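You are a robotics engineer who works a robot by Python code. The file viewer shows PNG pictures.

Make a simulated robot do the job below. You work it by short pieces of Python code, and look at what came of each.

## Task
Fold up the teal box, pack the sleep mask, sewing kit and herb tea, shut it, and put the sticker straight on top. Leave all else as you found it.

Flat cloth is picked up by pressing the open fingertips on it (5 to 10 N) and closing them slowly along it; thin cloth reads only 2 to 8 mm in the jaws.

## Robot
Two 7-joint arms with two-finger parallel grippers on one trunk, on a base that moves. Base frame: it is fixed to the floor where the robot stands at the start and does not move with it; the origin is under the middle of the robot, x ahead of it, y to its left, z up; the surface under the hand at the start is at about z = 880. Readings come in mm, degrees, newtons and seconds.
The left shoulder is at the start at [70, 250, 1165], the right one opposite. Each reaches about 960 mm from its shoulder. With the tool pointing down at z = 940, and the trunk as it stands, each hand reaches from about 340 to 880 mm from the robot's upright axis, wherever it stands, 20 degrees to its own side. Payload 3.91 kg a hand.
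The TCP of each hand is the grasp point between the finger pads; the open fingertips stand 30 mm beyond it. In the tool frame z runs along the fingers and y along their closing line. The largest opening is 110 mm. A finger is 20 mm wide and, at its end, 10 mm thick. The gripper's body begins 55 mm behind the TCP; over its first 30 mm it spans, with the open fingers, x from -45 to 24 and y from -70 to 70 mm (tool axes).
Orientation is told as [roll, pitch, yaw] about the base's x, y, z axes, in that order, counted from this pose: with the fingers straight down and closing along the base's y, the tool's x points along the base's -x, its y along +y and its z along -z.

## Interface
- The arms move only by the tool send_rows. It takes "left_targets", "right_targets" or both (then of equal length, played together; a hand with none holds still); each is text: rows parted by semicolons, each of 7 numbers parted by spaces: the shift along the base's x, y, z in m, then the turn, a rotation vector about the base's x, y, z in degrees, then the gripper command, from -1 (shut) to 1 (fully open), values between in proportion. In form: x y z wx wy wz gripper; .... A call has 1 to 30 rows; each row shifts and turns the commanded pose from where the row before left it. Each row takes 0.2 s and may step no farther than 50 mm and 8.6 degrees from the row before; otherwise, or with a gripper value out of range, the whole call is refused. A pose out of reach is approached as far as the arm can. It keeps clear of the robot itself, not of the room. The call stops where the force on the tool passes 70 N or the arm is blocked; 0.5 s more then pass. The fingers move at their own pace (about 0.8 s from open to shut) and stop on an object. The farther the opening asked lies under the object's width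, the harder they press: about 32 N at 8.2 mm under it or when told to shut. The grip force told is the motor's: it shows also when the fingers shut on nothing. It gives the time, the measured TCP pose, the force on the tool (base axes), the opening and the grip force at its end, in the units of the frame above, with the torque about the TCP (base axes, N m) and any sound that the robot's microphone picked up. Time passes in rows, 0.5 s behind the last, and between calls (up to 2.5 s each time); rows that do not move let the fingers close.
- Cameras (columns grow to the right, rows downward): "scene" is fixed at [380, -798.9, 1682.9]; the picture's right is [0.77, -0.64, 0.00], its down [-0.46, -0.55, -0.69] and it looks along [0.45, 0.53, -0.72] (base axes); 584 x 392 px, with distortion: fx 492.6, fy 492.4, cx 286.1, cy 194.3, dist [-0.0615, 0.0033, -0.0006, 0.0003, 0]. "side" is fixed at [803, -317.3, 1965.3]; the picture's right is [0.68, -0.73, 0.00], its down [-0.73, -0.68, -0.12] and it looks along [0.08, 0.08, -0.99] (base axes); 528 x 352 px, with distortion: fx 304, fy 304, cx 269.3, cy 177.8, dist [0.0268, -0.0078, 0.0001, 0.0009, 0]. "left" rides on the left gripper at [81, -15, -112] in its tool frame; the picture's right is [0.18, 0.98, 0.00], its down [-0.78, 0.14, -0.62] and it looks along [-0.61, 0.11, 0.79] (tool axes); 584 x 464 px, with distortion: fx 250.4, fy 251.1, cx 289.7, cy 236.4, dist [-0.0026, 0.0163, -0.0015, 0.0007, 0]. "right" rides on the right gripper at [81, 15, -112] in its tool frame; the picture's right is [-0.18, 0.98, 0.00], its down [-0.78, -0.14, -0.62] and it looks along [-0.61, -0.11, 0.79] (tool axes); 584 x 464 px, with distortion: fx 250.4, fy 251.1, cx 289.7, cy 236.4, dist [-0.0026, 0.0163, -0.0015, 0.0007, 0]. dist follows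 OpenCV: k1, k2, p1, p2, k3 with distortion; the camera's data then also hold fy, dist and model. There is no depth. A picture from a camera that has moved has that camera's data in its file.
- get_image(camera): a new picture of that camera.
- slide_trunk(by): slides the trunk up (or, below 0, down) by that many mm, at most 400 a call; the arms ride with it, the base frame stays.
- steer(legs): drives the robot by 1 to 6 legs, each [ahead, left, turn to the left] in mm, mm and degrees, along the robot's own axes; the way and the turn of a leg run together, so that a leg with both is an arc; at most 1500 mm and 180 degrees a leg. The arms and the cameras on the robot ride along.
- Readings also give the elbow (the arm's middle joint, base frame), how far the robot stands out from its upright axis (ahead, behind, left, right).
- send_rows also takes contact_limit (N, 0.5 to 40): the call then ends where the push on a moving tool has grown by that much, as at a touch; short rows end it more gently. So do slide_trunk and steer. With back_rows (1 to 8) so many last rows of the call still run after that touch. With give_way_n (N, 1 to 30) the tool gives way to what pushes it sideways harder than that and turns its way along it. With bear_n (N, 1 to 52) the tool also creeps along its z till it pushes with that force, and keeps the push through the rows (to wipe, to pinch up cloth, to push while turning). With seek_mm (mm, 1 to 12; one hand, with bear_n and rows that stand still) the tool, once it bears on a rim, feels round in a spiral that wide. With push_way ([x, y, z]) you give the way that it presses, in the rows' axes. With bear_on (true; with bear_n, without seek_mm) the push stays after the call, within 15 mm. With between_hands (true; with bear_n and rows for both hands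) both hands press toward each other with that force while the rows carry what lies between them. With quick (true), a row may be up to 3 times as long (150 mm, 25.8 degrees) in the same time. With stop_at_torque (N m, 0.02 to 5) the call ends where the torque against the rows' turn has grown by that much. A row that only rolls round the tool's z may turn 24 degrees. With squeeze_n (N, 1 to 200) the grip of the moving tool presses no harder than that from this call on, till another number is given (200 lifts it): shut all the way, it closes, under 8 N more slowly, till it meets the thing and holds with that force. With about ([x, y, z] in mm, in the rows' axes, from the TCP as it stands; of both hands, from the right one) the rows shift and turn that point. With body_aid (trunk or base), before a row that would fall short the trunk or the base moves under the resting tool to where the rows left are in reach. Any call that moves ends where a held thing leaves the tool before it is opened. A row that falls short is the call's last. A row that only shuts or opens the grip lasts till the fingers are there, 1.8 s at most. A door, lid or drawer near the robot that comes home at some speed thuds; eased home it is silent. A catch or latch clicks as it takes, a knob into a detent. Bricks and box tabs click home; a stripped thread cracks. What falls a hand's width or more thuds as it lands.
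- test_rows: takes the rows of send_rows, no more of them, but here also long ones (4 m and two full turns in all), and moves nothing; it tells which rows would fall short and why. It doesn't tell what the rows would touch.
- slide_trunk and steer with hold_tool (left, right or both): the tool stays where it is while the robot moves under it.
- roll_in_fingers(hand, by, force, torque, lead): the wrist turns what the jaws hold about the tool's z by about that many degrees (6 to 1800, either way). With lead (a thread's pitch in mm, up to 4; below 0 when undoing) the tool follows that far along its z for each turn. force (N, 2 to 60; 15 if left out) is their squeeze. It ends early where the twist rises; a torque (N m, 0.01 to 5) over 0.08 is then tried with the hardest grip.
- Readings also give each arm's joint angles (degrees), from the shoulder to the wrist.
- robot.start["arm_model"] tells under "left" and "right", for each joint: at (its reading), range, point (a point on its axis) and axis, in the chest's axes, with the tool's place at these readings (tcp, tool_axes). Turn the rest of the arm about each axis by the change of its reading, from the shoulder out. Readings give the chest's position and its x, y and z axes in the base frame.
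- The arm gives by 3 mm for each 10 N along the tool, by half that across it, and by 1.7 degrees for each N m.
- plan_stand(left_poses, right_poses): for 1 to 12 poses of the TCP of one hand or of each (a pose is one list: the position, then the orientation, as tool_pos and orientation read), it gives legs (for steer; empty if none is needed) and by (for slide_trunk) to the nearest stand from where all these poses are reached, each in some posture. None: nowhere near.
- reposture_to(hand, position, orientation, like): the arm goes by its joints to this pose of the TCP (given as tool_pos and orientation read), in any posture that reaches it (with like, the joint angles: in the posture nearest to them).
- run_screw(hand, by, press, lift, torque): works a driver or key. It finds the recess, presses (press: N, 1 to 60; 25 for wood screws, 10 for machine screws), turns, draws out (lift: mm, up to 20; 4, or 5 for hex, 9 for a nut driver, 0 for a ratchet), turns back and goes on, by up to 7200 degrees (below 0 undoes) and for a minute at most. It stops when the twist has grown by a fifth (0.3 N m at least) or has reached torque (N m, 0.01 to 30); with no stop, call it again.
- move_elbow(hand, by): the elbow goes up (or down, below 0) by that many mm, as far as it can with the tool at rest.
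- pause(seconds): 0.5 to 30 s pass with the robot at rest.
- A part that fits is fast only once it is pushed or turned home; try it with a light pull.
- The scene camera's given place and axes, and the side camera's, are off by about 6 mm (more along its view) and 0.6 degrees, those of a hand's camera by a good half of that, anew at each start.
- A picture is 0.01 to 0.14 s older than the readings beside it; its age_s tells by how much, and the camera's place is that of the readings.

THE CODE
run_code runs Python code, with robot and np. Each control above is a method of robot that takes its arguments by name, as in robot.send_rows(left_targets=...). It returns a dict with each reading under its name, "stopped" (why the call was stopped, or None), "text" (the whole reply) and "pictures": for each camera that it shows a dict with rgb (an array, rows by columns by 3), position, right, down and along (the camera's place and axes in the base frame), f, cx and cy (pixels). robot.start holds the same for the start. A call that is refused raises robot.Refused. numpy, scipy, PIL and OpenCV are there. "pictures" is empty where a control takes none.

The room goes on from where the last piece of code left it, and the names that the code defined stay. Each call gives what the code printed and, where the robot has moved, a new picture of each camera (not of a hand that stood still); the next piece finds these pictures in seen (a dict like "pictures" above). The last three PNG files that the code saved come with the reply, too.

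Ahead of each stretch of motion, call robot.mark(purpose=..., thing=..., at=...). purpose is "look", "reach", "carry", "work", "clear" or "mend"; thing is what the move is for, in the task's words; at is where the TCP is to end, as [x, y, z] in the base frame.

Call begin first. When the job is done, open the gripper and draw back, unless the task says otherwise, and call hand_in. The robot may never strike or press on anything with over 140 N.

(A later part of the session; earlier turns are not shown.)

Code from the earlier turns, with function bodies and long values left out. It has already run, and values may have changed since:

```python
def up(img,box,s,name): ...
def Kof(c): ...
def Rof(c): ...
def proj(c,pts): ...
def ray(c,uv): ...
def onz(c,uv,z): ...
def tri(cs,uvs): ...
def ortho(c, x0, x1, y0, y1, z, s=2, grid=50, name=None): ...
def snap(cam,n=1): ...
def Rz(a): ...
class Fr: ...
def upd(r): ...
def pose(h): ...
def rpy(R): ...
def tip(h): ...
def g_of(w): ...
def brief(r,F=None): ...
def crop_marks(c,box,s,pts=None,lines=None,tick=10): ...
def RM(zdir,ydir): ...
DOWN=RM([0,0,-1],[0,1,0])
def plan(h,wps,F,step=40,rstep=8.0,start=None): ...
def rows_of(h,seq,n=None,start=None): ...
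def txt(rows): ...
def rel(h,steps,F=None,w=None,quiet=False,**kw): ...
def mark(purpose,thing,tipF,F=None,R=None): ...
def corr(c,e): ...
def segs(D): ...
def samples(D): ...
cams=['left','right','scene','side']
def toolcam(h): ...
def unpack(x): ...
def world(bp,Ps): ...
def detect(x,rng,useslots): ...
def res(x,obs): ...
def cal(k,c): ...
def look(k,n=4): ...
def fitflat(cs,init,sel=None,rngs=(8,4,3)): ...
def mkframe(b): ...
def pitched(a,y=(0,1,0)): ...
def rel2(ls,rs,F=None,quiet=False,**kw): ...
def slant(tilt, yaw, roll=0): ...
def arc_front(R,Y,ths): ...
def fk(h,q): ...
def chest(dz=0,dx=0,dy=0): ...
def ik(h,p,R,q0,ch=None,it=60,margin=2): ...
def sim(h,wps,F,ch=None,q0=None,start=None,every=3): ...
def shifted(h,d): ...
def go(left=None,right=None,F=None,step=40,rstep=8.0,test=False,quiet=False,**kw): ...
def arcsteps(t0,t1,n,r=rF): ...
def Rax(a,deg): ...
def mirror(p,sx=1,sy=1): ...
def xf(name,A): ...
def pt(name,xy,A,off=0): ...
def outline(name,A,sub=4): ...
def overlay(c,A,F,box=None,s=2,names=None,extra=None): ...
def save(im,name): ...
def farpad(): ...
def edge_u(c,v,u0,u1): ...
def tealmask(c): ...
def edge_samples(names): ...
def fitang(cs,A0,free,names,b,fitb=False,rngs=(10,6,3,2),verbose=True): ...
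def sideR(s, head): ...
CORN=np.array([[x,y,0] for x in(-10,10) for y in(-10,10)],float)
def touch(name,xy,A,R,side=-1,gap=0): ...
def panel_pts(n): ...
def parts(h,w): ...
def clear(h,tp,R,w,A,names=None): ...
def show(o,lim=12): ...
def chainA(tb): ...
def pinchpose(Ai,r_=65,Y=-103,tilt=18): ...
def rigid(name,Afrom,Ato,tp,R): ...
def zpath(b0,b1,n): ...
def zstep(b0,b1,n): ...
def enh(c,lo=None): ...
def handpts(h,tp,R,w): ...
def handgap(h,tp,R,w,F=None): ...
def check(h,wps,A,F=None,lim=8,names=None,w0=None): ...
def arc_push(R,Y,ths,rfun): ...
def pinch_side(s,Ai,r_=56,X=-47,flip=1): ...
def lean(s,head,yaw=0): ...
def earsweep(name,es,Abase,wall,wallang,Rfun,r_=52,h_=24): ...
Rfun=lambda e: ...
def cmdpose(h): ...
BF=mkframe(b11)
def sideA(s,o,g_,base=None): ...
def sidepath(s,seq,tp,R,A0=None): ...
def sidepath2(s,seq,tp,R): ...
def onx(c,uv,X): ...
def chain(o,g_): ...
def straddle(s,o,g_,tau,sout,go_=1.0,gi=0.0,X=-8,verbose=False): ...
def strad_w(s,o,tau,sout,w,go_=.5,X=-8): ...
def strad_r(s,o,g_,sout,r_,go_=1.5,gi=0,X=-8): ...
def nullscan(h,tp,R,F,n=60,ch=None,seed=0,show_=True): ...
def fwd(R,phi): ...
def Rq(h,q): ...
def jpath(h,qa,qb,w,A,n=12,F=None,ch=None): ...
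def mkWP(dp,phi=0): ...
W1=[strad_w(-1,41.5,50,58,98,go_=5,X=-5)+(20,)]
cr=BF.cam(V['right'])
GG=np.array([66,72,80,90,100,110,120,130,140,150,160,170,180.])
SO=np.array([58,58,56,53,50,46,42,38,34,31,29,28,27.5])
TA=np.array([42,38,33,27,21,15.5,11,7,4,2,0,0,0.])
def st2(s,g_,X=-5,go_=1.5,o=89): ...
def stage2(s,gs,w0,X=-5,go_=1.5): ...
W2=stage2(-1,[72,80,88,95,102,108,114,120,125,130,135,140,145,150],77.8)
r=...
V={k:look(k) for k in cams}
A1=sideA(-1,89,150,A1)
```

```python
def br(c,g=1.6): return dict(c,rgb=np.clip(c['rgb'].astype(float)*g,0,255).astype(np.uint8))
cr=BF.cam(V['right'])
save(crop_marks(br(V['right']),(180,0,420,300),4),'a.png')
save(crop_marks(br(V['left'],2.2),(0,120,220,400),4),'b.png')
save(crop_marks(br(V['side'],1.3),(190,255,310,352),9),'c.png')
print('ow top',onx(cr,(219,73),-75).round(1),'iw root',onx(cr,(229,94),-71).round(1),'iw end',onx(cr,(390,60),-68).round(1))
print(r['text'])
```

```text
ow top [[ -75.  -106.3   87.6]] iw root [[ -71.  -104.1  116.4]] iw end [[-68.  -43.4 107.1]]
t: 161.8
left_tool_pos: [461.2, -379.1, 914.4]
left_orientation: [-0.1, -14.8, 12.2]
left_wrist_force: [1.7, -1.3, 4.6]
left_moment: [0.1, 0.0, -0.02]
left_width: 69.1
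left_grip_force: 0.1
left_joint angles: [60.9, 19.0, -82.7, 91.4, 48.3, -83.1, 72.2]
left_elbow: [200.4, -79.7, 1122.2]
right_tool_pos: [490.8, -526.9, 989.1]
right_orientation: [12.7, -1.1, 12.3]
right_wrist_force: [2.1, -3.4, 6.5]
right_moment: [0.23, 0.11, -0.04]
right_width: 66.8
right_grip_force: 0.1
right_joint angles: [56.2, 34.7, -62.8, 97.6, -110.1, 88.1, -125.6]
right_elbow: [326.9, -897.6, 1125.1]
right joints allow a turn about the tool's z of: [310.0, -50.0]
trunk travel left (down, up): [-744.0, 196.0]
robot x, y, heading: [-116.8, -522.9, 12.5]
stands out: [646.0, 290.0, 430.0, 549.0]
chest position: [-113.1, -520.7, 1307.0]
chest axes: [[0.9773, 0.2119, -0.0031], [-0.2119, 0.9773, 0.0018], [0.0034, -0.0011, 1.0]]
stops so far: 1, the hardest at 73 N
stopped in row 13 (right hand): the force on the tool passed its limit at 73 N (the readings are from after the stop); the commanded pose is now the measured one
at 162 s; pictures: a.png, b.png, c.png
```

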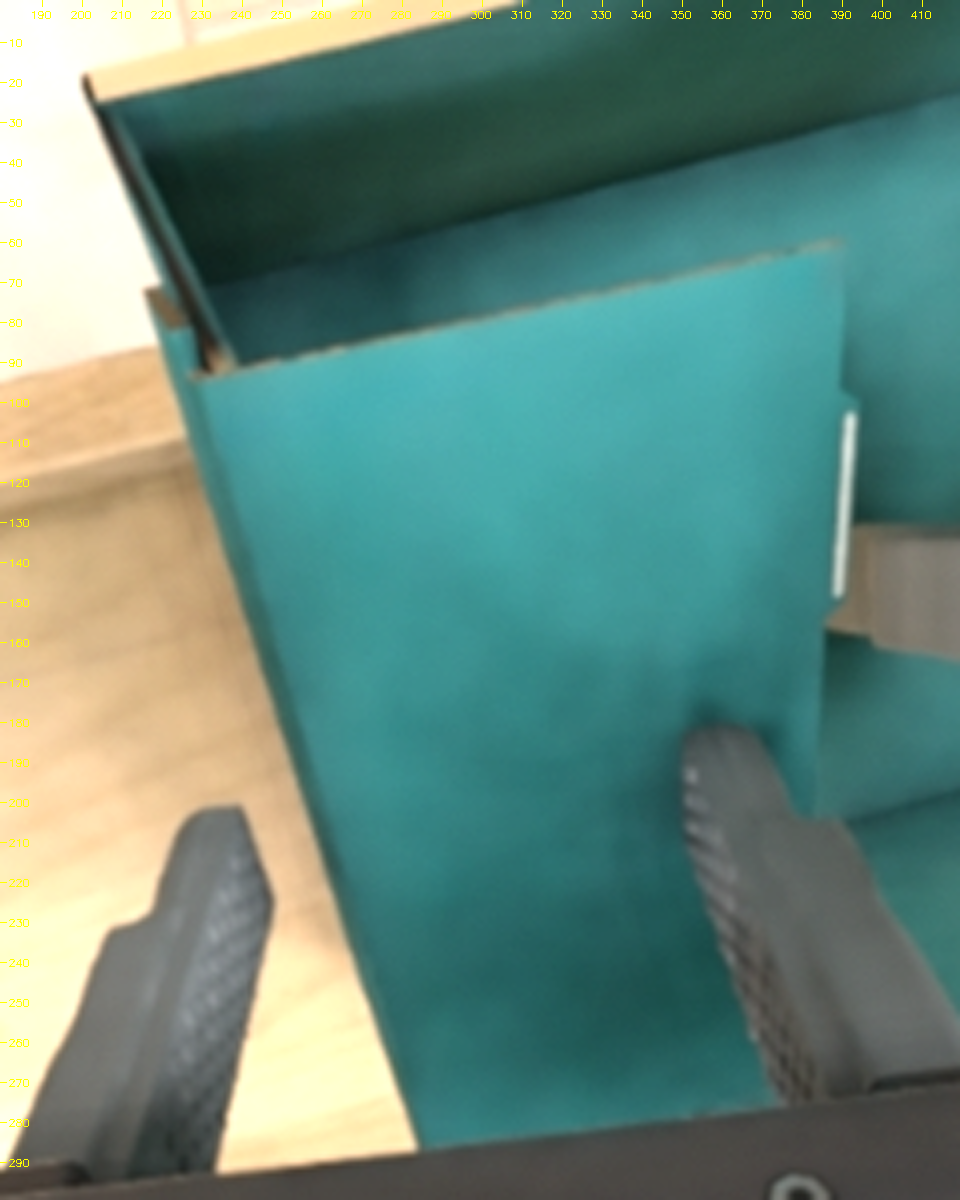

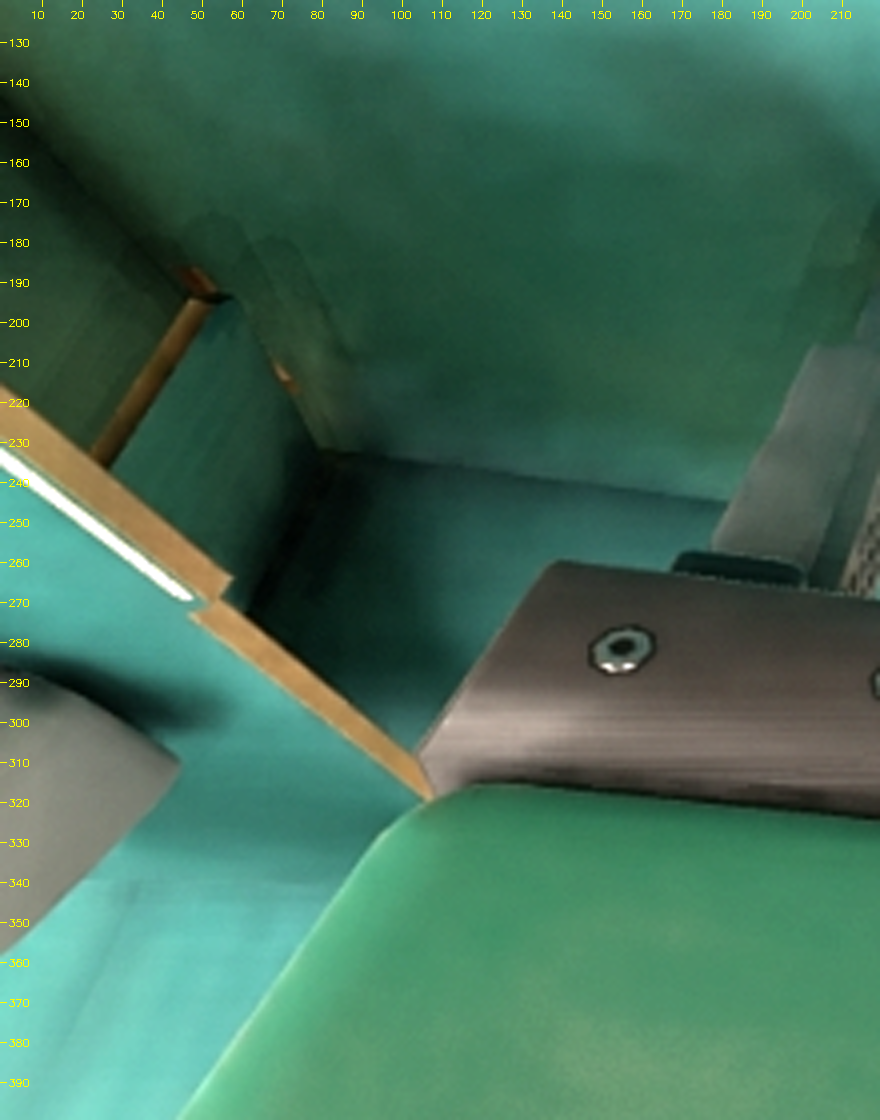

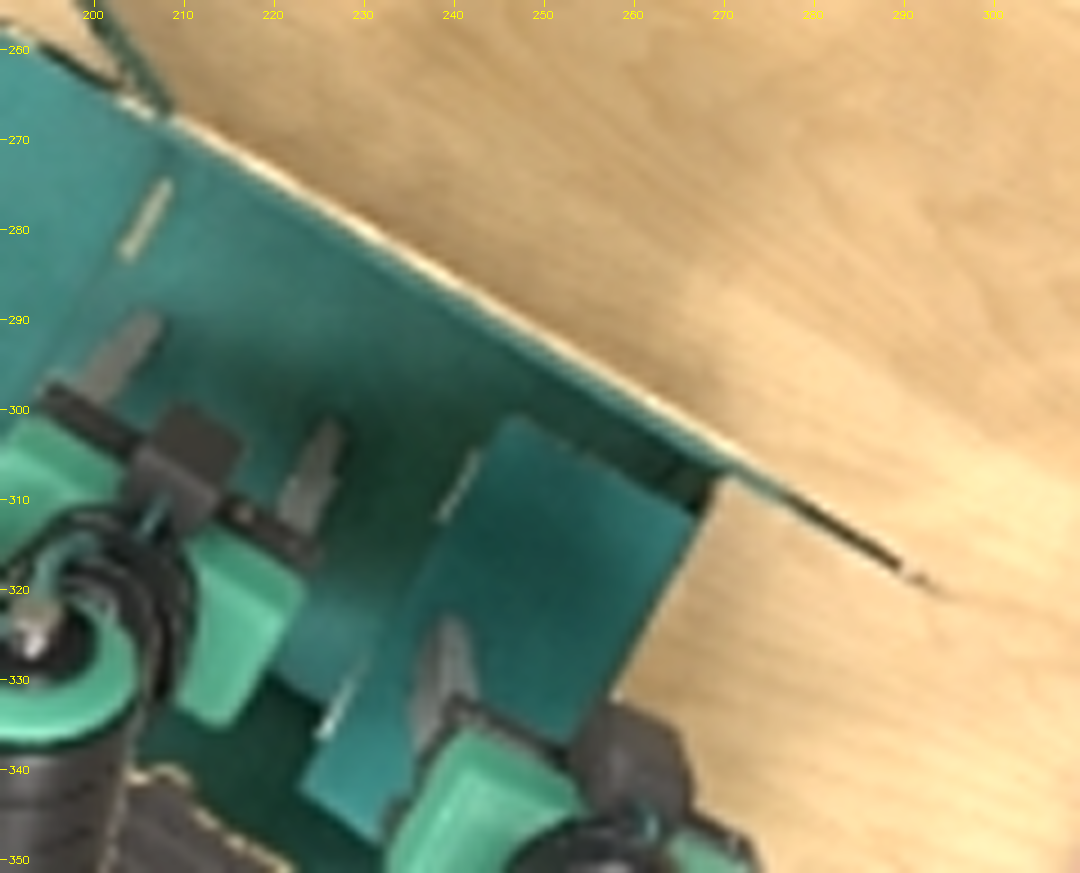

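```python
A2=sideA(-1,89,84,A1);A2.update(front=71,back=81,lid=-6,efR=90,ebR=90,ebL=-27,efL=-7)
b13=np.array([-300,56,0.])
nm=['owL','stL','iwL','lid','tuck','duL','duR','back','front','ebL']
for it in range(2):
    A2,b13=fitang([V['scene'],V['side'],V['left'],V['right']],A2,['front','back','lid','ebL'],nm,b13,fitb=True)
F2=mkframe(b13)
save(overlay(br(V['right'],1.3),A2,F2,s=2),'a.png')
save(overlay(br(V['left'],1.8),A2,F2,s=2),'b.png')
save(overlay(V['side'],A2,F2,box=(130,230,310,352),s=6),'c.png')
```

```text
{'front': 75.9, 'back': 77.1, 'lid': -1.7, 'ebL': -23.8} [-2.993e+02  5.590e+01 -1.000e-01] n 210 med 0.27
{'front': 75.9, 'back': 77.1, 'lid': -1.7, 'ebL': -23.9} [-2.993e+02  5.600e+01 -1.000e-01] n 208 med 0.28
at 162 s; pictures: a.png, b.png, c.png
```

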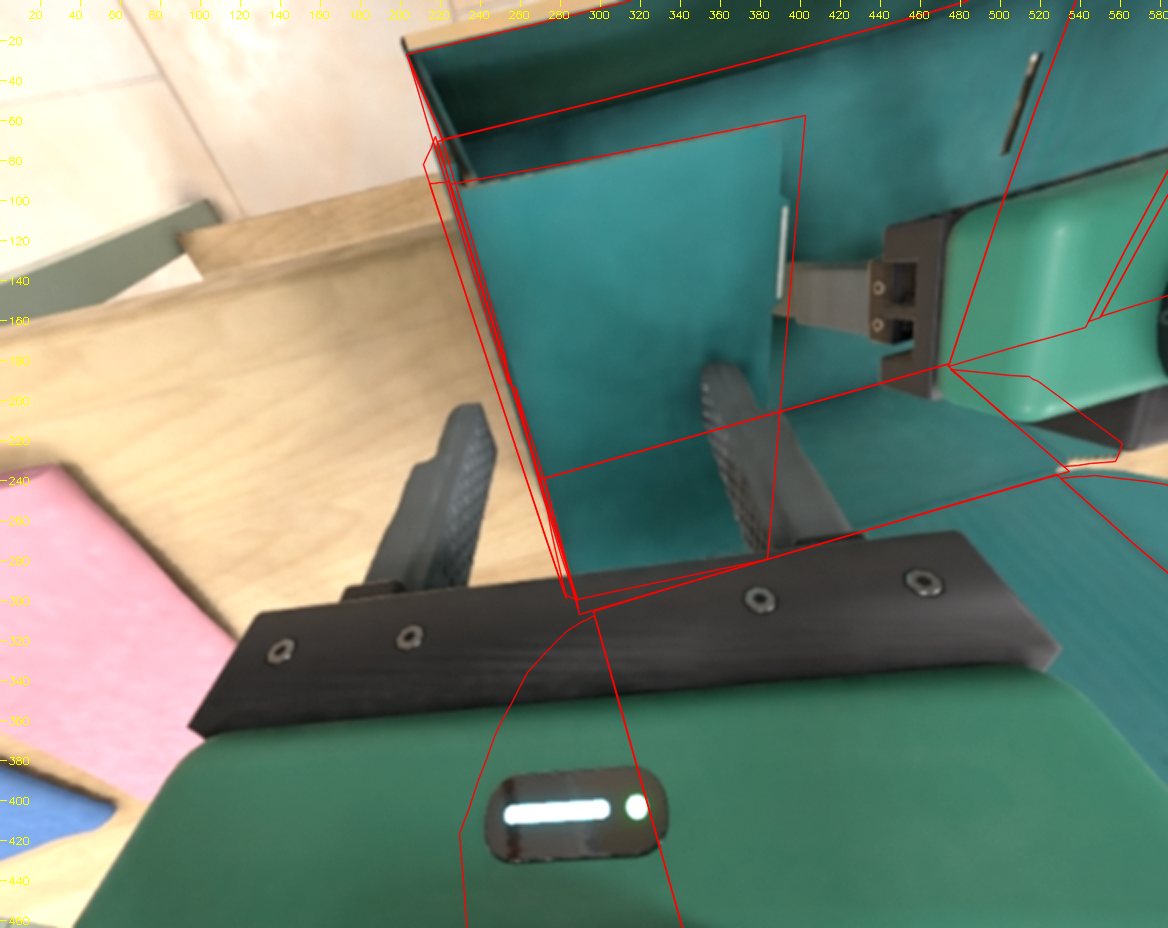

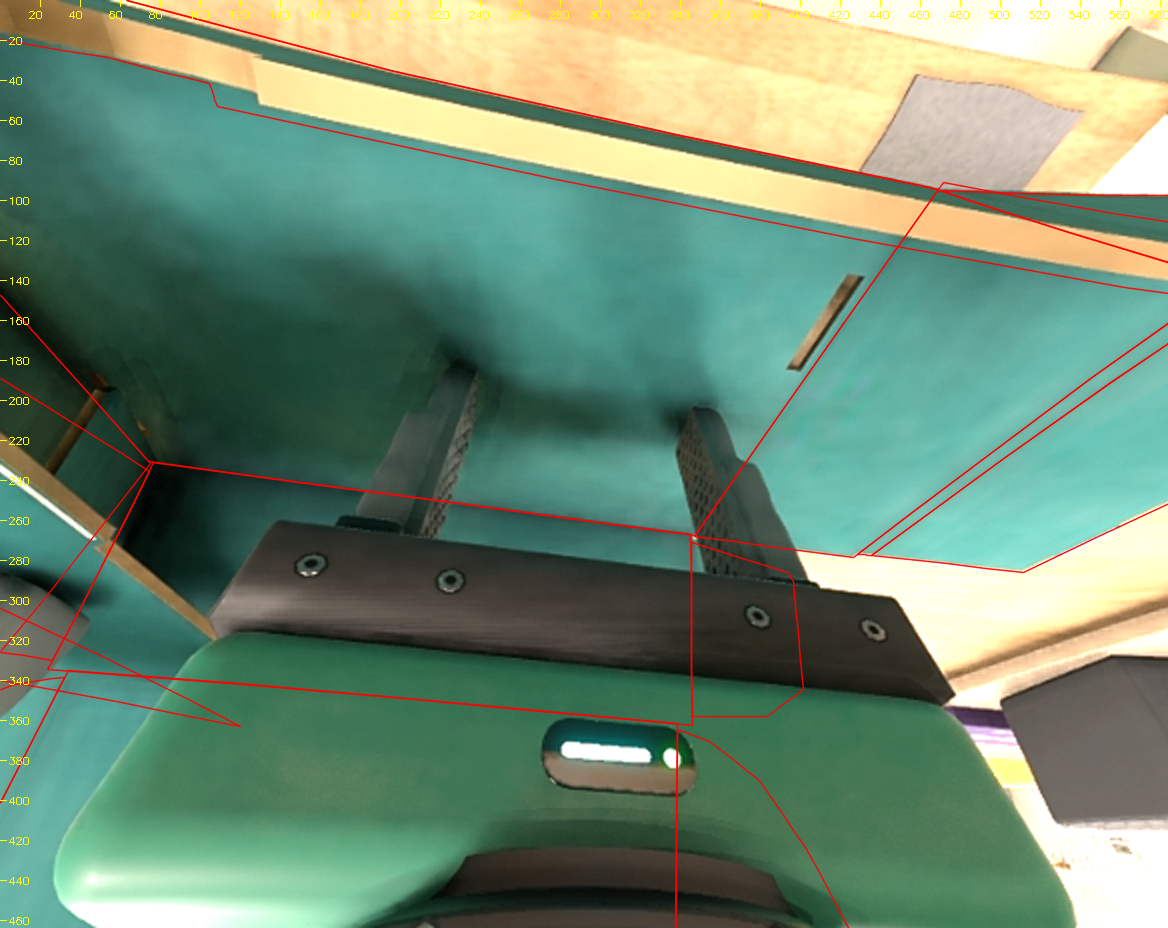

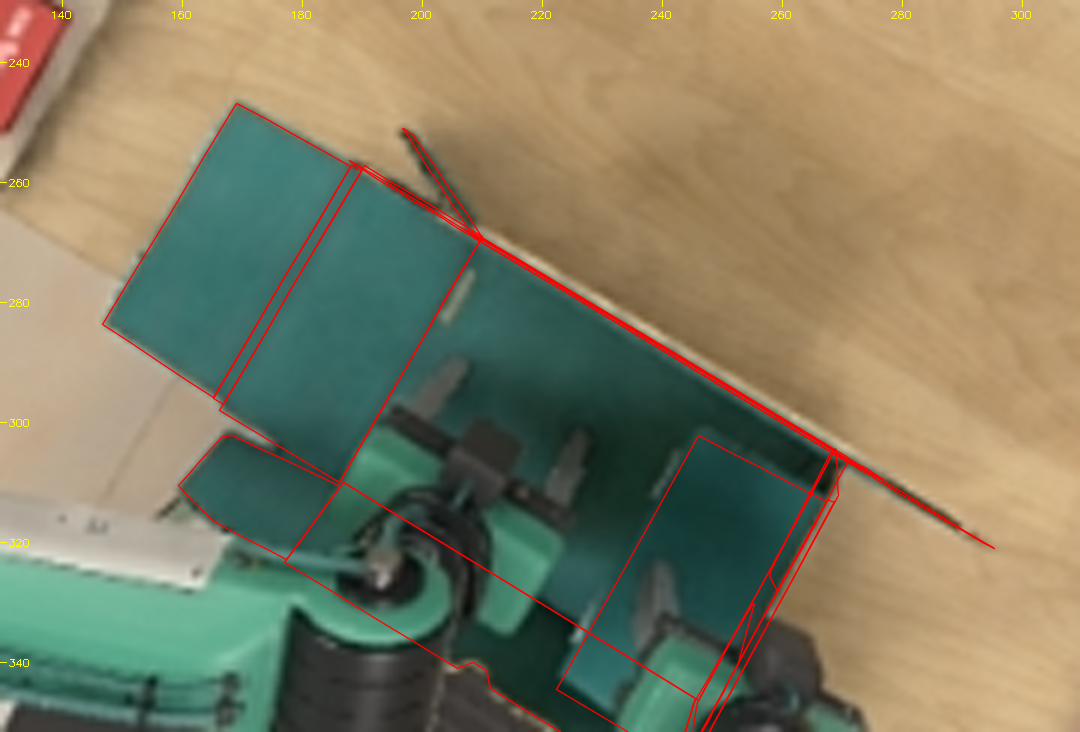

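```python
BF=F2;A1=A2
for e_ in(90,100,105,110,115,120):
    print(e_,proj(V['left'],BF.w(pt('ebR',[(80,-115),(80,-183),(84,-187),(136,-187)],dict(A2,ebR=e_)))).round().tolist())
print('slot',proj(V['left'],BF.w([[23,-111.6,2.5],[57,-111.6,2.5],[-23,-111.6,2.5]])).round())
V['left']=look('left',8)
save(crop_marks(br(V['left'],3),(0,130,130,300),7),'a.png')
cr=BF.cam(V['right']);cl=BF.cam(V['left'])
print(cl['position'].round(),cr['position'].round())
print('iw root',onx(cr,(229,94),-73.5).round(1),'iw end',onx(cr,(390,60),-71).round(1),'ow corner',onx(cr,(216,72),-77.5).round(1),onx(cr,(222,81),-77.5).round(1))
print('tips',BF.l(tip('left')).round(1),BF.l(tip('right')).round(1))
```

```text
90 [[74.0, 235.0], [-5.0, 186.0], [-17.0, 187.0], [-96.0, 284.0]]
100 [[74.0, 235.0], [21.0, 191.0], [13.0, 193.0], [-55.0, 287.0]]
105 [[74.0, 235.0], [35.0, 194.0], [28.0, 196.0], [-34.0, 289.0]]
110 [[74.0, 235.0], [48.0, 197.0], [43.0, 200.0], [-14.0, 291.0]]
115 [[74.0, 235.0], [61.0, 201.0], [57.0, 204.0], [5.0, 293.0]]
120 [[74.0, 235.0], [74.0, 204.0], [71.0, 208.0], [23.0, 295.0]]
slot [[ 38. 183.]
 [ 67. 217.]
 [-27. 111.]]
[-114.   37.  121.] [ -89. -109.  211.]
iw root [[ -73.5 -112.2   94.4]] iw end [[-71.  -43.6  94. ]] ow corner [[ -77.5 -117.3   33.7]] [[ -77.5 -113.6   86.6]]
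tips [ 6.3 51.5  5.4] [ -4.  -92.5  79.8]
at 162 s; pictures: a.png
```

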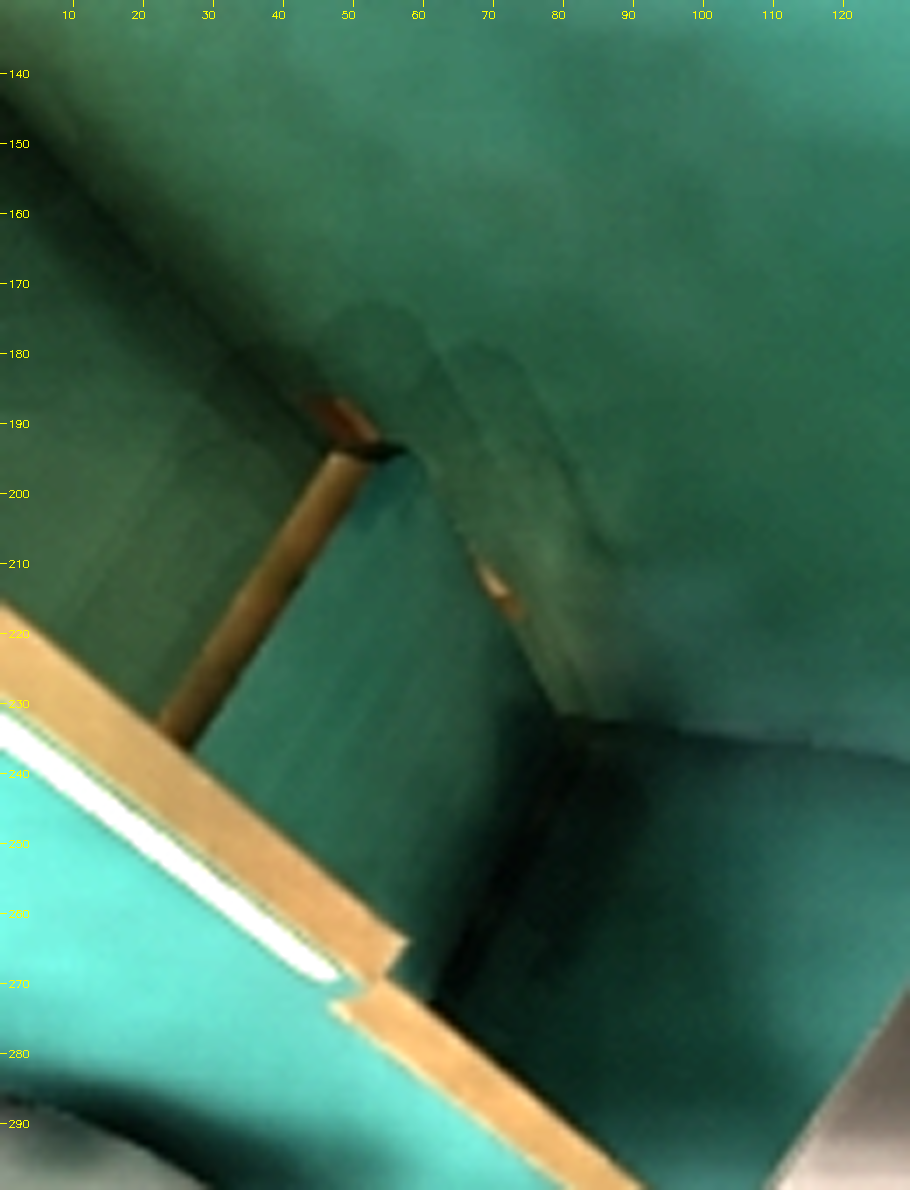

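```python
A1=dict(A2,ebR=112,ebL=-24,efL=-7,front=75,back=77)
def inw(tau,phi=0,s=1,yaw=0):  # leaning inward by tau (closing line in YZ), then forward by phi about the tool's y
    t=np.radians(tau);return Rz(yaw)@fwd(RM([0,-s*np.sin(t),-np.cos(t)],[0,np.cos(t),-s*np.sin(t)]),phi)
def Rb_(e): return inw(np.interp(e,[-24,20,70,150],[52,52,40,12]),np.interp(e,[-24,20,70,150],[0,0,10,22]))
for wa in (lambda e:77, lambda e:np.interp(e,[-24,20],[77,91])):
    Wb=earsweep('ebL',[-24,-10,5,20,40,60,80,100,120,138,154],A1,'back',wa,Rb_,r_=52,h_=24)
    for t_,R_,_,_,Ai in Wb:
        print(Ai['ebL'],t_.round(),show(clear('left',t_,R_,0,Ai),14),handgap('left',t_,R_,0))
    print()
print(CORN)
```

```text
-24 [113. 158.  24.] f+:-4(ebL) f+up:0(ebL) f-:-4(ebL) f-up:-6(ebL) zmin body 31 231
-10 [102. 164.  24.] f+:-4(ebL) f+up:0(ebL) f-:-4(ebL) f-up:-6(ebL) zmin body 31 233
5 [ 91. 168.  24.] f+:2(ebL) f+up:3(ebL) f-:0(ebL) f-up:-2(ebL) zmin body 31 232
20 [ 78. 169.  25.] f+:6(ebL) f+up:11(ebL) f-:2(ebL) f-up:3(ebL) zmin body 32 229
40 [ 60. 165.  29.] f+:8(ebL) f-:2(ebL) f-up:6(ebL) zmin body 43 219
60 [ 45. 154.  33.] f+:9(ebL) f-:3(ebL) f-up:9(ebL) zmin body 54 204
80 [ 34. 137.  36.] f+:10(ebL) f-:3(ebL) f-up:11(ebL) zmin body 64 185
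100 [ 30. 117.  37.] f+:11(ebL) f-:2(ebL) f-up:12(ebL) zmin body 74 155
120 [ 31. 100.  36.] f+:10(ebL) f-:2(ebL) f-up:13(ebL) zmin body 82 126
138 [38. 85. 35.] f+:8(ebL) f-:3(ebL) zmin body 87 100
154 [48. 74. 32.] f+:6(ebL) f-:3(ebL) zmin body 89 82

-24 [113. 158.  24.] f+:-4(ebL) f+up:0(ebL) f-:-4(ebL) f-up:-6(ebL) zmin body 31 231
-10 [100. 164.  24.] f+:-3(ebL) f+up:1(ebL) f-:-4(ebL) f-up:-6(ebL) zmin body 31 232
5 [ 86. 168.  25.] f+:3(ebL) f+up:4(ebL) f-:2(ebL) f-up:1(ebL) zmin body 31 231
20 [ 71. 168.  25.] f+:4(ebL) f+up:12(ebL) f-:3(ebL) f-up:8(ebL) zmin body 32 227
40 [ 53. 164.  25.] f+:7(ebL) f-:3(ebL) f-up:11(ebL) zmin body 39 218
60 [ 38. 153.  25.] body:6(duL) f+:8(ebL) f-:3(ebL) f-up:12(ebL) zmin body 45 205
80 [ 27. 137.  24.] body2:13(duL) f+:10(ebL) f-:2(ebL) f-up:12(ebL) zmin body 53 187
100 [ 23. 117.  24.] f+:11(ebL) f-:2(ebL) f-up:11(ebL) zmin body 62 155
120 [ 24. 101.  24.] f+:10(ebL) f-:3(ebL) f-up:10(ebL) zmin body 70 126
138 [30. 86. 24.] f+:9(ebL) f-:3(ebL) f-up:9(ebL) zmin body 77 102
154 [40. 75. 25.] f+:7(ebL) f-:2(ebL) f-up:10(ebL) zmin body 81 84

[[-10. -10.   0.]
 [-10.  10.   0.]
 [ 10. -10.   0.]
 [ 10.  10.   0.]]
at 162 s; pictures: none, as the robot has not moved
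```

```python
def Rb_(e): return inw(np.interp(e,[-24,20,70,162],[50,50,38,10]),np.interp(e,[-24,20,70,162],[-10,0,10,22]))
wa=lambda e:np.interp(e,[-24,20,100,150],[77,84,86,81])
Wb=earsweep('ebL',[-5,15,35,55,75,95,115,133,149,162],A1,'back',wa,Rb_,r_=52,h_=24)
R0_=Rb_(-24);st_=np.array([128,160,27.])
print('start',show(clear('left',st_,R0_,0,A1),20))
pre=[([0,75,70],pitched(14),40),([25,150,122],inw(22,8),0),([80,215,90],inw(45,-2),0),([128,205,52],R0_,0),(st_,R0_,0,25)]
check('left',pre,A1,lim=14)
for t_,R_,_,_,Ai in Wb: print(Ai['ebL'],t_.round(),show(clear('left',t_,R_,0,Ai),14),handgap('left',t_,R_,0))
WB=pre+[w[:4] for w in Wb]
go(left=WB,F=BF,test=True)
q_=sim('left',WB,BF,every=4)
```

```text
start f+:6(ebL) f+up:6(ebL) f-:6(ebL) f-up:4(ebL) zmin body 31
11 [128. 190.  44.] 0 f+:11(ebL) f-:4(ebL) zmin body 48 zf 35
12 [128. 175.  35.] 0 f+:4(ebL) f-:2(ebL) zmin body 40 zf 27
13 [128. 160.  27.] 0 f+:6(ebL) f+up:6(ebL) f-:6(ebL) f-up:4(ebL) zmin body 31 zf 18
-5 [ 97. 166.  24.] f+:0(ebL) f+up:1(ebL) f-:0(ebL) f-up:-3(ebL) zmin body 31 233
15 [ 79. 169.  25.] f+:5(ebL) f+up:9(ebL) f-:2(ebL) f-up:4(ebL) zmin body 35 229
35 [ 61. 166.  27.] f+:7(ebL) f-:3(ebL) f-up:8(ebL) zmin body 42 221
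55 [ 44. 157.  28.] body:12(duL) f+:9(ebL) f-:2(ebL) f-up:10(ebL) zmin body 51 208
75 [ 32. 141.  29.] f+:10(ebL) f-:2(ebL) f-up:11(ebL) zmin body 58 192
95 [ 25. 121.  29.] f+:11(ebL) f-:2(ebL) f-up:11(ebL) zmin body 66 161
115 [ 26. 105.  30.] f+:10(ebL) f-:3(ebL) f-up:11(ebL) zmin body 75 134
133 [32. 90. 31.] f+:9(ebL) f-:3(ebL) f-up:12(ebL) zmin body 82 109
149 [42. 78. 31.] f+:7(ebL) f-:3(ebL) zmin body 86 89
162 [52. 69. 29.] f+:5(ebL) f-:3(ebL) zmin body 88 76
34 rows: every row is in reach
0 [ 63  21 -81  94  51 -86  72] err 0 tip [ 3. 63. 38.] elb [-184.  410.  256.] wrist(chest) [ 542.   28. -175.]
4 [ 61  38 -66  99  75 -76  56] err 0 tip [ 25. 150. 122.] elb [-234.  520.  277.] wrist(chest) [ 586.  196. -102.]
8 [ 54  38 -56  73 103 -74  20] err 0 tip [ 80. 215.  90.] elb [-251.  520.  247.] wrist(chest) [ 679.  336. -180.]
12 [ 60  20 -57  40 107 -84   2] err 0 tip [128. 175.  35.] elb [-191.  412.  244.] wrist(chest) [ 758.  307. -251.]
16 [ 53  27 -56  57 106 -75   9] err 0 tip [ 97. 166.  24.] elb [-227.  455.  218.] wrist(chest) [ 711.  299. -261.]
20 [ 48  36 -57  77  98 -62  22] err 0 tip [ 61. 166.  27.] elb [-270.  510.  211.] wrist(chest) [ 641.  290. -247.]
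24 [ 49  39 -64  92  78 -55  44] err 0 tip [ 32. 141.  29.] elb [-276.  527.  222.] wrist(chest) [ 583.  235. -223.]
28 [ 53  34 -70  97  59 -62  62] err 0 tip [ 26. 105.  30.] elb [-246.  496.  227.] wrist(chest) [ 558.  156. -203.]
32 [ 57  27 -75  94  48 -70  68] err 0 tip [42. 78. 31.] elb [-215.  451.  233.] wrist(chest) [ 558.   92. -194.]
33 [ 58  24 -76  92  45 -73  69] err 0 tip [52. 69. 29.] elb [-204.  432.  236.] wrist(chest) [ 563.   69. -195.]
at 162 s; pictures: scene, side
```

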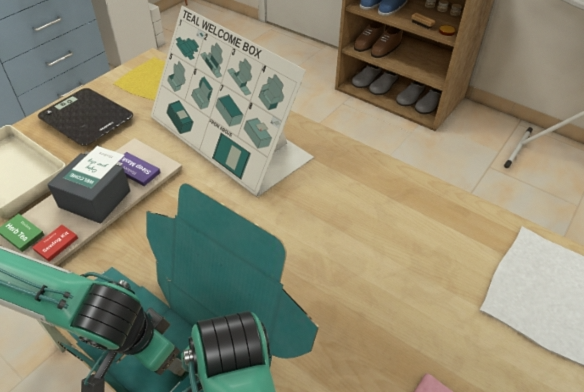

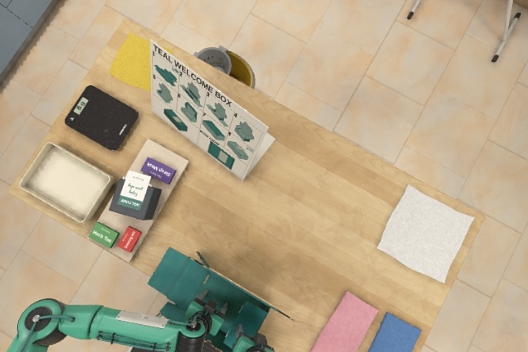

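```python
mark('work','teal box (hold it down)',BF.l(tip('right'))+[0,-1,-2],BF,BF.R.T@pose('right')[1])
r=rel('right',[(0,-1.2,-2)],BF,w=66.8)
R0_=inw(50,-6)
pre=[([0,75,70],pitched(14),40),([25,150,122],inw(22,8),0),([85,218,90],inw(45,0),0),([138,208,54],R0_,0),([133,164,28],R0_,0,28)]
check('left',pre,A1,lim=9)
if r['right_wrist_force'][2]>6:
    mark('reach','teal box back left ear',pre[-1][0],BF,R0_)
    r=go(left=pre,F=BF)
    V={k:look(k) for k in cams}
    save(overlay(br(V['left'],1.3),A1,BF,s=2),'a.png')
```

```text
t 162.7 stopped: None
  left tip [ 6.1 51.8  5.4] z-axis [ 0.26 -0.   -0.97] y-axis [ 0.01  1.   -0.  ] F [ 1.1 -2.5  4.1] w 69.3 gf 0.1 q [61, 19, -83, 91, 48, -83, 72] elb [-187.  399.  245.]
  right tip [ -5.2 -92.7  78.6] z-axis [ 0.02  0.2  -0.98] y-axis [-0.    0.98  0.2 ] F [ 2.9 -1.6  8.7] w 67.0 gf 1.2 q [56, 34, -63, 98, -111, 88, -125] elb [-240. -423.  248.]
  | right joints allow a turn about the tool's z of: [310.0, -50.0]
  | robot x, y, heading: [-116.9, -522.6, 12.6]
  | stops so far: 1, the hardest at 73 N
11 [135. 186.  41.] 0 f-:8(ebL) zmin body 48 zf 33
12 [133. 164.  28.] 0 f-:8(ebL) f-up:7(ebL) zmin body 35 zf 20
t 165.6 stopped: None
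  left tip [132.9 165.3  27.3] z-axis [-0.11 -0.76 -0.64] y-axis [-0.    0.64 -0.77] F [-0.3 -0.3 -0.1] w 0.0 gf 25.1 q [57, 22, -54, 45, 104, -79, 5] elb [-203.  419.  230.]
  right tip [ -5.3 -91.2  76.4] z-axis [ 0.02  0.2  -0.98] y-axis [-0.    0.98  0.2 ] F [ 1.1 -0.9  6.3] w 67.0 gf 0.6 q [56, 35, -63, 98, -111, 88, -125] elb [-240. -423.  248.]
  | left joints allow a turn about the tool's z of: [170.0, -170.0]
  | robot x, y, heading: [-117.0, -522.6, 12.6]
  | stops so far: 1, the hardest at 73 N
at 166 s; pictures: scene, left, side, a.png
```

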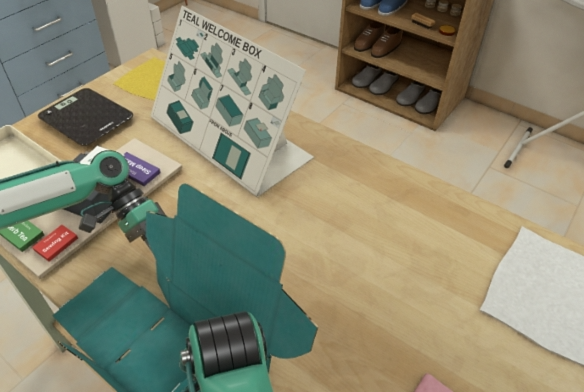

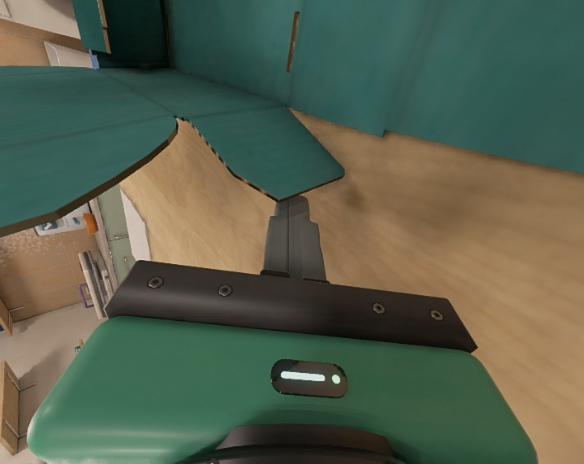

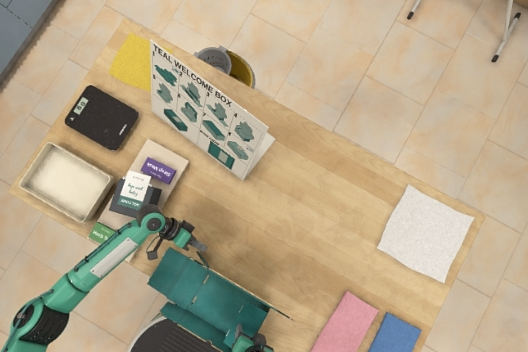

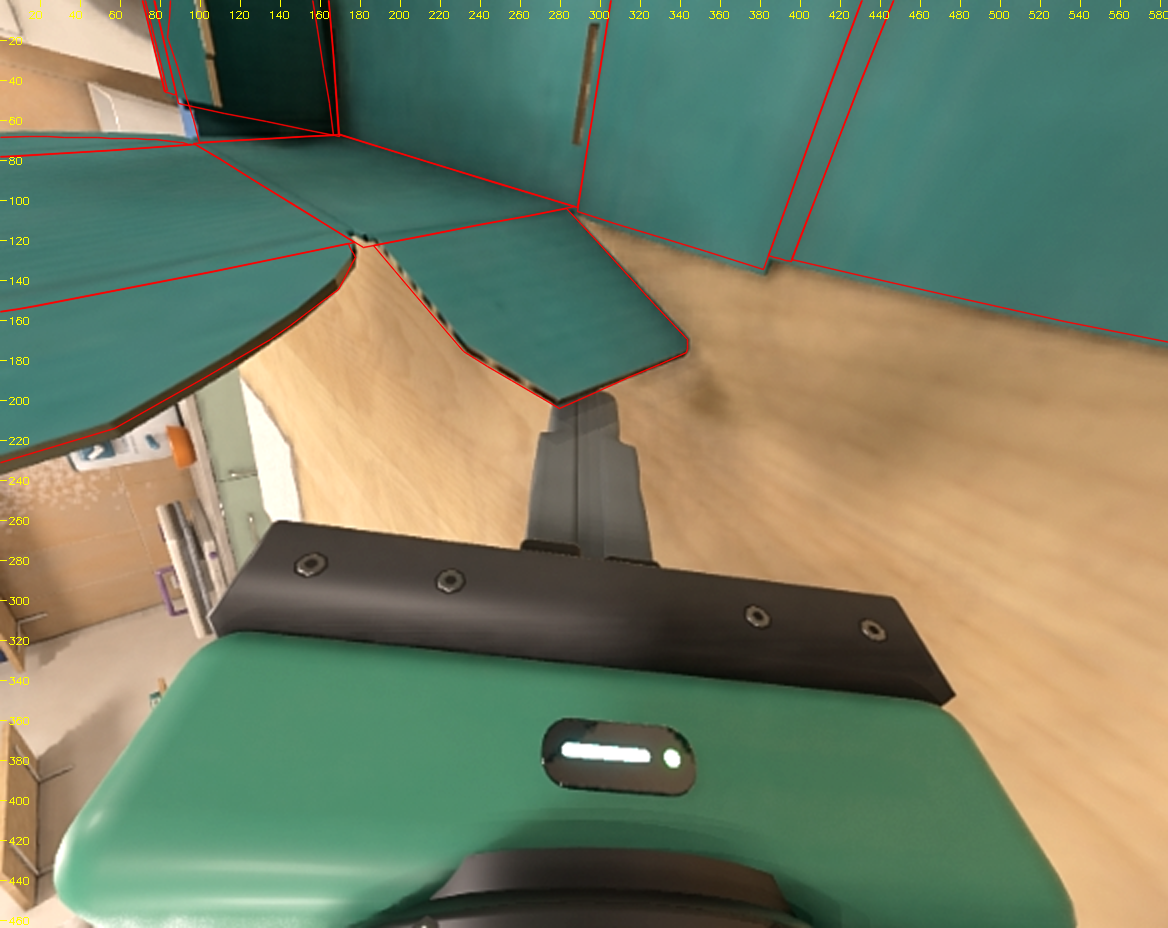

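```python
def Rb_(e): return inw(np.interp(e,[-24,20,70,162],[50,50,38,10]),np.interp(e,[-24,20,70,162],[-6,0,10,22]))
wa=lambda e:np.interp(e,[-24,20,100,150],[77,82,83,80])
Wb=earsweep('ebL',[-8,15,35,55,75,95,115,133,149,162],A1,'back',wa,Rb_,r_=52,h_=24)
WB=[(w[0],w[1],0,18) for w in Wb]
mark('work','teal box back left ear',WB[-1][0],BF,WB[-1][1])
pR,RR=cmdpose('right');tR=BF.l(pR+30*RR[:,2])
r=go(left=WB,right=[(tR+[0,-.5,-3],BF.R.T@RR,None)],F=BF)
V={k:look(k) for k in cams}
A1.update(ebL=162,back=80)
save(overlay(br(V['left'],1.6),A1,BF,s=2),'a.png')
save(overlay(br(V['right'],1.3),A1,BF,s=2),'b.png')
```

```text
t 169.3 stopped: None
  left tip [51.5 69.2 30.4] z-axis [ 0.38 -0.16 -0.91] y-axis [ 0.    0.99 -0.17] F [-0.3  0.3  0.3] w 0.0 gf 24.8 q [58, 24, -76, 93, 44, -74, 69] elb [-206.  431.  229.]
  right tip [ -5.6 -92.1  73.1] z-axis [ 0.02  0.2  -0.98] y-axis [-0.    0.98  0.2 ] F [ 0.8 -1.9  7.3] w 67.1 gf 0.0 q [56, 34, -64, 98, -111, 88, -125] elb [-242. -423.  246.]
  | left joints allow a turn about the tool's z of: [280.0, -150.0]
  | right joints allow a turn about the tool's z of: [320.0, -50.0]
  | robot x, y, heading: [-116.9, -522.6, 12.6]
  | stops so far: 1, the hardest at 73 N
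at 169 s; pictures: scene, left, side, a.png, b.png
```

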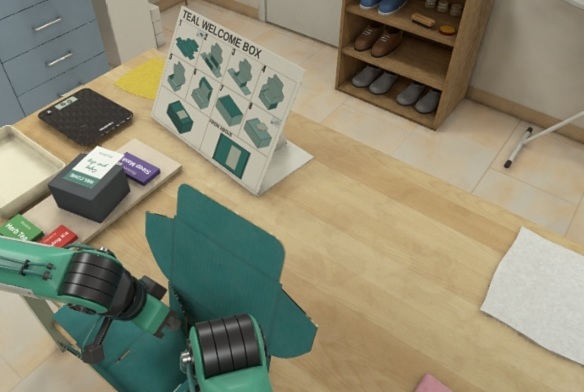

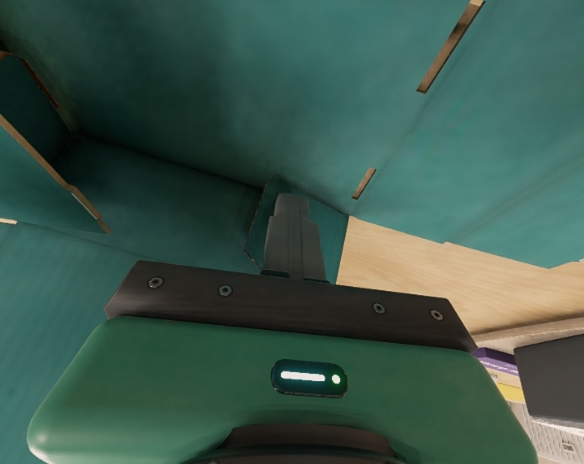

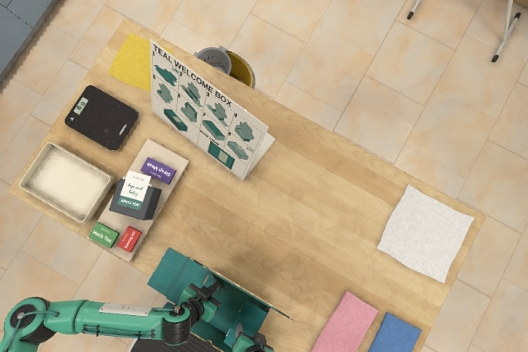

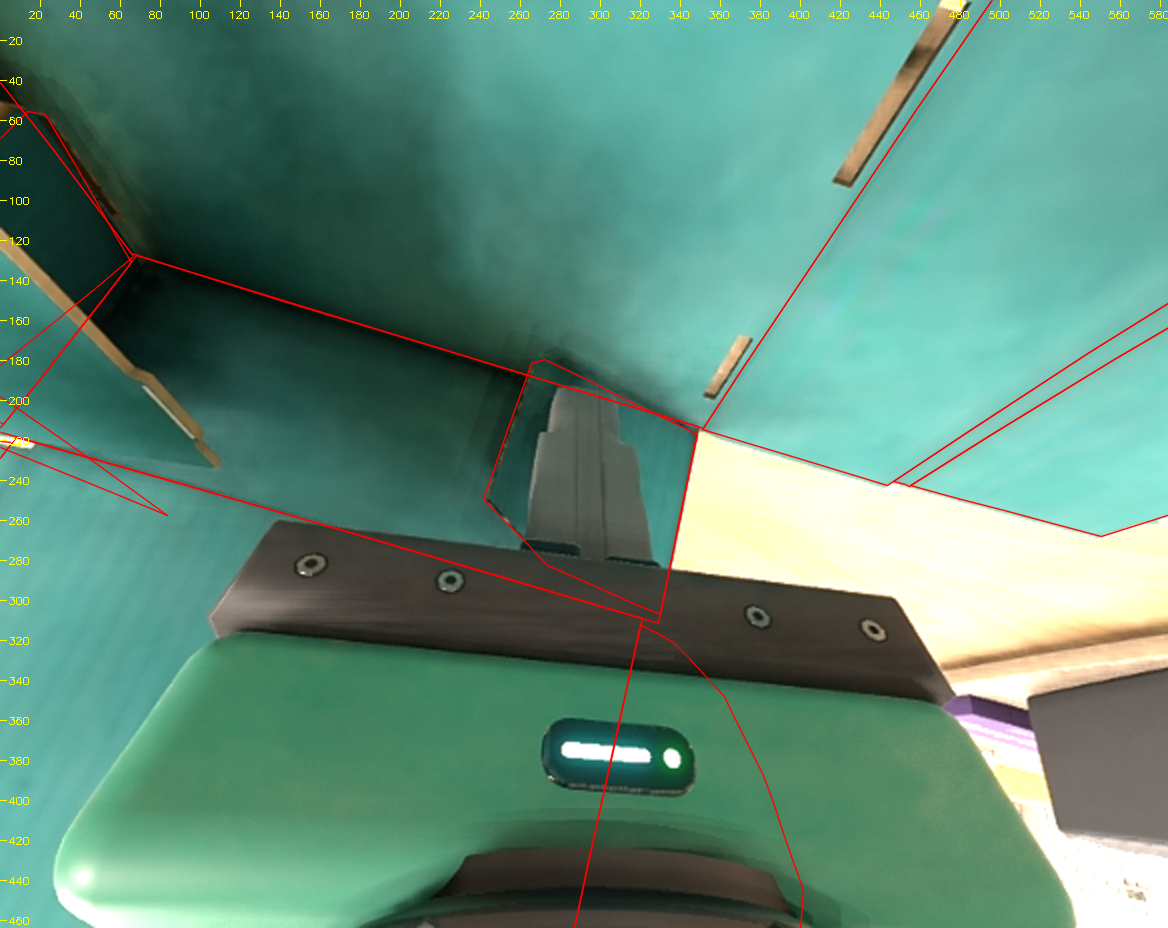

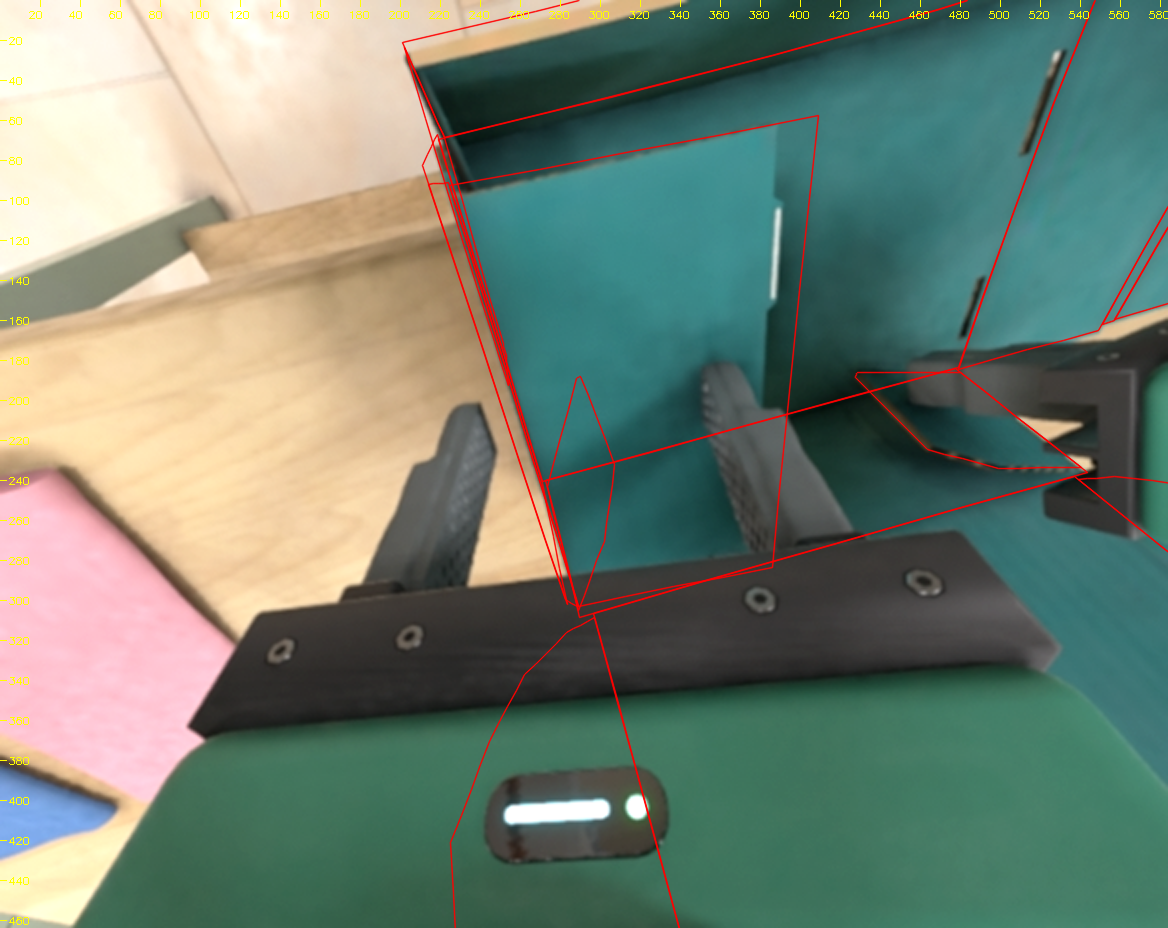

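```python
A1.update(ebL=80,front=78,back=79);A1=sideA(-1,89,100,A1)
def Rf_(e): return Rz(np.interp(e,[-7,10,140],[0,0,-90]))@Rz(0)@DOWN if 0 else Rax([0,1,0],-np.interp(e,[-7,40,120],[18,14,0]))@Rz(np.interp(e,[-7,10,150],[0,0,-90]))@DOWN
waf=lambda e:np.interp(e,[-7,15,100,150],[78,84,84,80])
Wf=earsweep('efL',[10,30,50,70,90,110,130,148,163],A1,'front',waf,Rf_,r_=52,h_=24)
pre=[([5,70,42],inw(5,20),0,25),([-25,110,98],pitched(18),0),([-85,172,102],pitched(18),0),([-112,176,70],pitched(18),0),([-103,168,29],pitched(18),0,25)]
check('left',pre[1:],dict(A1,ebL=80),lim=9)
for t_,R_,_,_,Ai in Wf: print(Ai['efL'],t_.round(),show(clear('left',t_,R_,0,Ai),14),handgap('left',t_,R_,0))
WF=[(w[0],w[1],0,18) for w in Wf]
RX=Rz(-90)@DOWN
post=[([-8,70,40],RX,0,25),([0,85,100],RX,0),([0,118,104],RX,110,20)]
ok=go(left=pre+WF+post,F=BF,test=True)
sim('left',pre+WF+post,BF,every=6)
```

```text
7 [-112.  176.   70.] 0 f-:7(efL) zmin body 143 zf 67
8 [-108.  172.   50.] 0 f+:3(efL) f-:4(efL) zmin body 123 zf 46
9 [-103.  168.   29.] 0 f+:3(efL) f+up:4(efL) f-:4(efL) f-up:6(efL) zmin body 102 zf 26
10 [-83. 169.  24.] f+:4(efL) f+up:8(efL) f-:2(efL) f-up:5(efL) zmin body 99 167
30 [-65. 167.  26.] f+:5(efL) f+up:8(efL) f-:2(efL) f-up:4(efL) zmin body 99 154
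50 [-49. 160.  28.] f+:6(efL) f+up:7(efL) f-:3(efL) f-up:1(efL) zmin body 101 138
70 [-35. 148.  30.] f+:8(efL) f+up:7(efL) f-:2(efL) f-up:-1(efL) zmin body 105 120
90 [-27. 131.  31.] f+:8(efL) f+up:7(efL) f-:2(efL) f-up:-1(efL) zmin body 110 103
110 [-25. 112.  31.] f+:9(efL) f+up:10(efL) f-:3(efL) f-up:-1(efL) zmin body 115 89
130 [-30.  94.  32.] f+:10(efL) f+up:12(efL) f-:2(efL) f-up:0(efL) zmin body 117 82
148 [-40.  79.  32.] f+:11(efL) f-:2(efL) f-up:1(efL) zmin body 117 72
163 [-52.  69.  30.] f+:12(efL) f-:2(efL) f-up:1(efL) zmin body 115 62
34 rows: every row is in reach
0 [ 58  24 -76  96  44 -78  71] err 0 tip [28. 70. 36.] elb [-205.  433.  234.] wrist(chest) [ 542.   60. -186.]
6 [ 60  39 -75 122  50 -94  77] err 0 tip [-85. 172. 102.] elb [-245.  528.  269.] wrist(chest) [ 440.  135. -115.]
12 [ 54  38 -79 116  44 -87  75] err 0 tip [-83. 169.  24.] elb [-258.  522.  239.] wrist(chest) [ 447.  132. -191.]
18 [ 64  33 -84 103  58 -84  32] err 0 tip [-35. 148.  30.] elb [-212.  488.  276.] wrist(chest) [ 524.  111. -179.]
24 [ 69  24 -88  93  70 -85  -7] err 0 tip [-30.  94.  32.] elb [-176.  432.  293.] wrist(chest) [ 563.   58. -173.]
30 [ 73  21 -87  88  74 -87 -22] err 0 tip [-4. 78. 70.] elb [-160.  412.  317.] wrist(chest) [ 589.   41. -135.]
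33 [ 75  26 -85  92  77 -89 -24] err 0 tip [  0. 118. 104.] elb [-169.  448.  336.] wrist(chest) [ 592.   82. -101.]
at 169 s; pictures: scene, side
```

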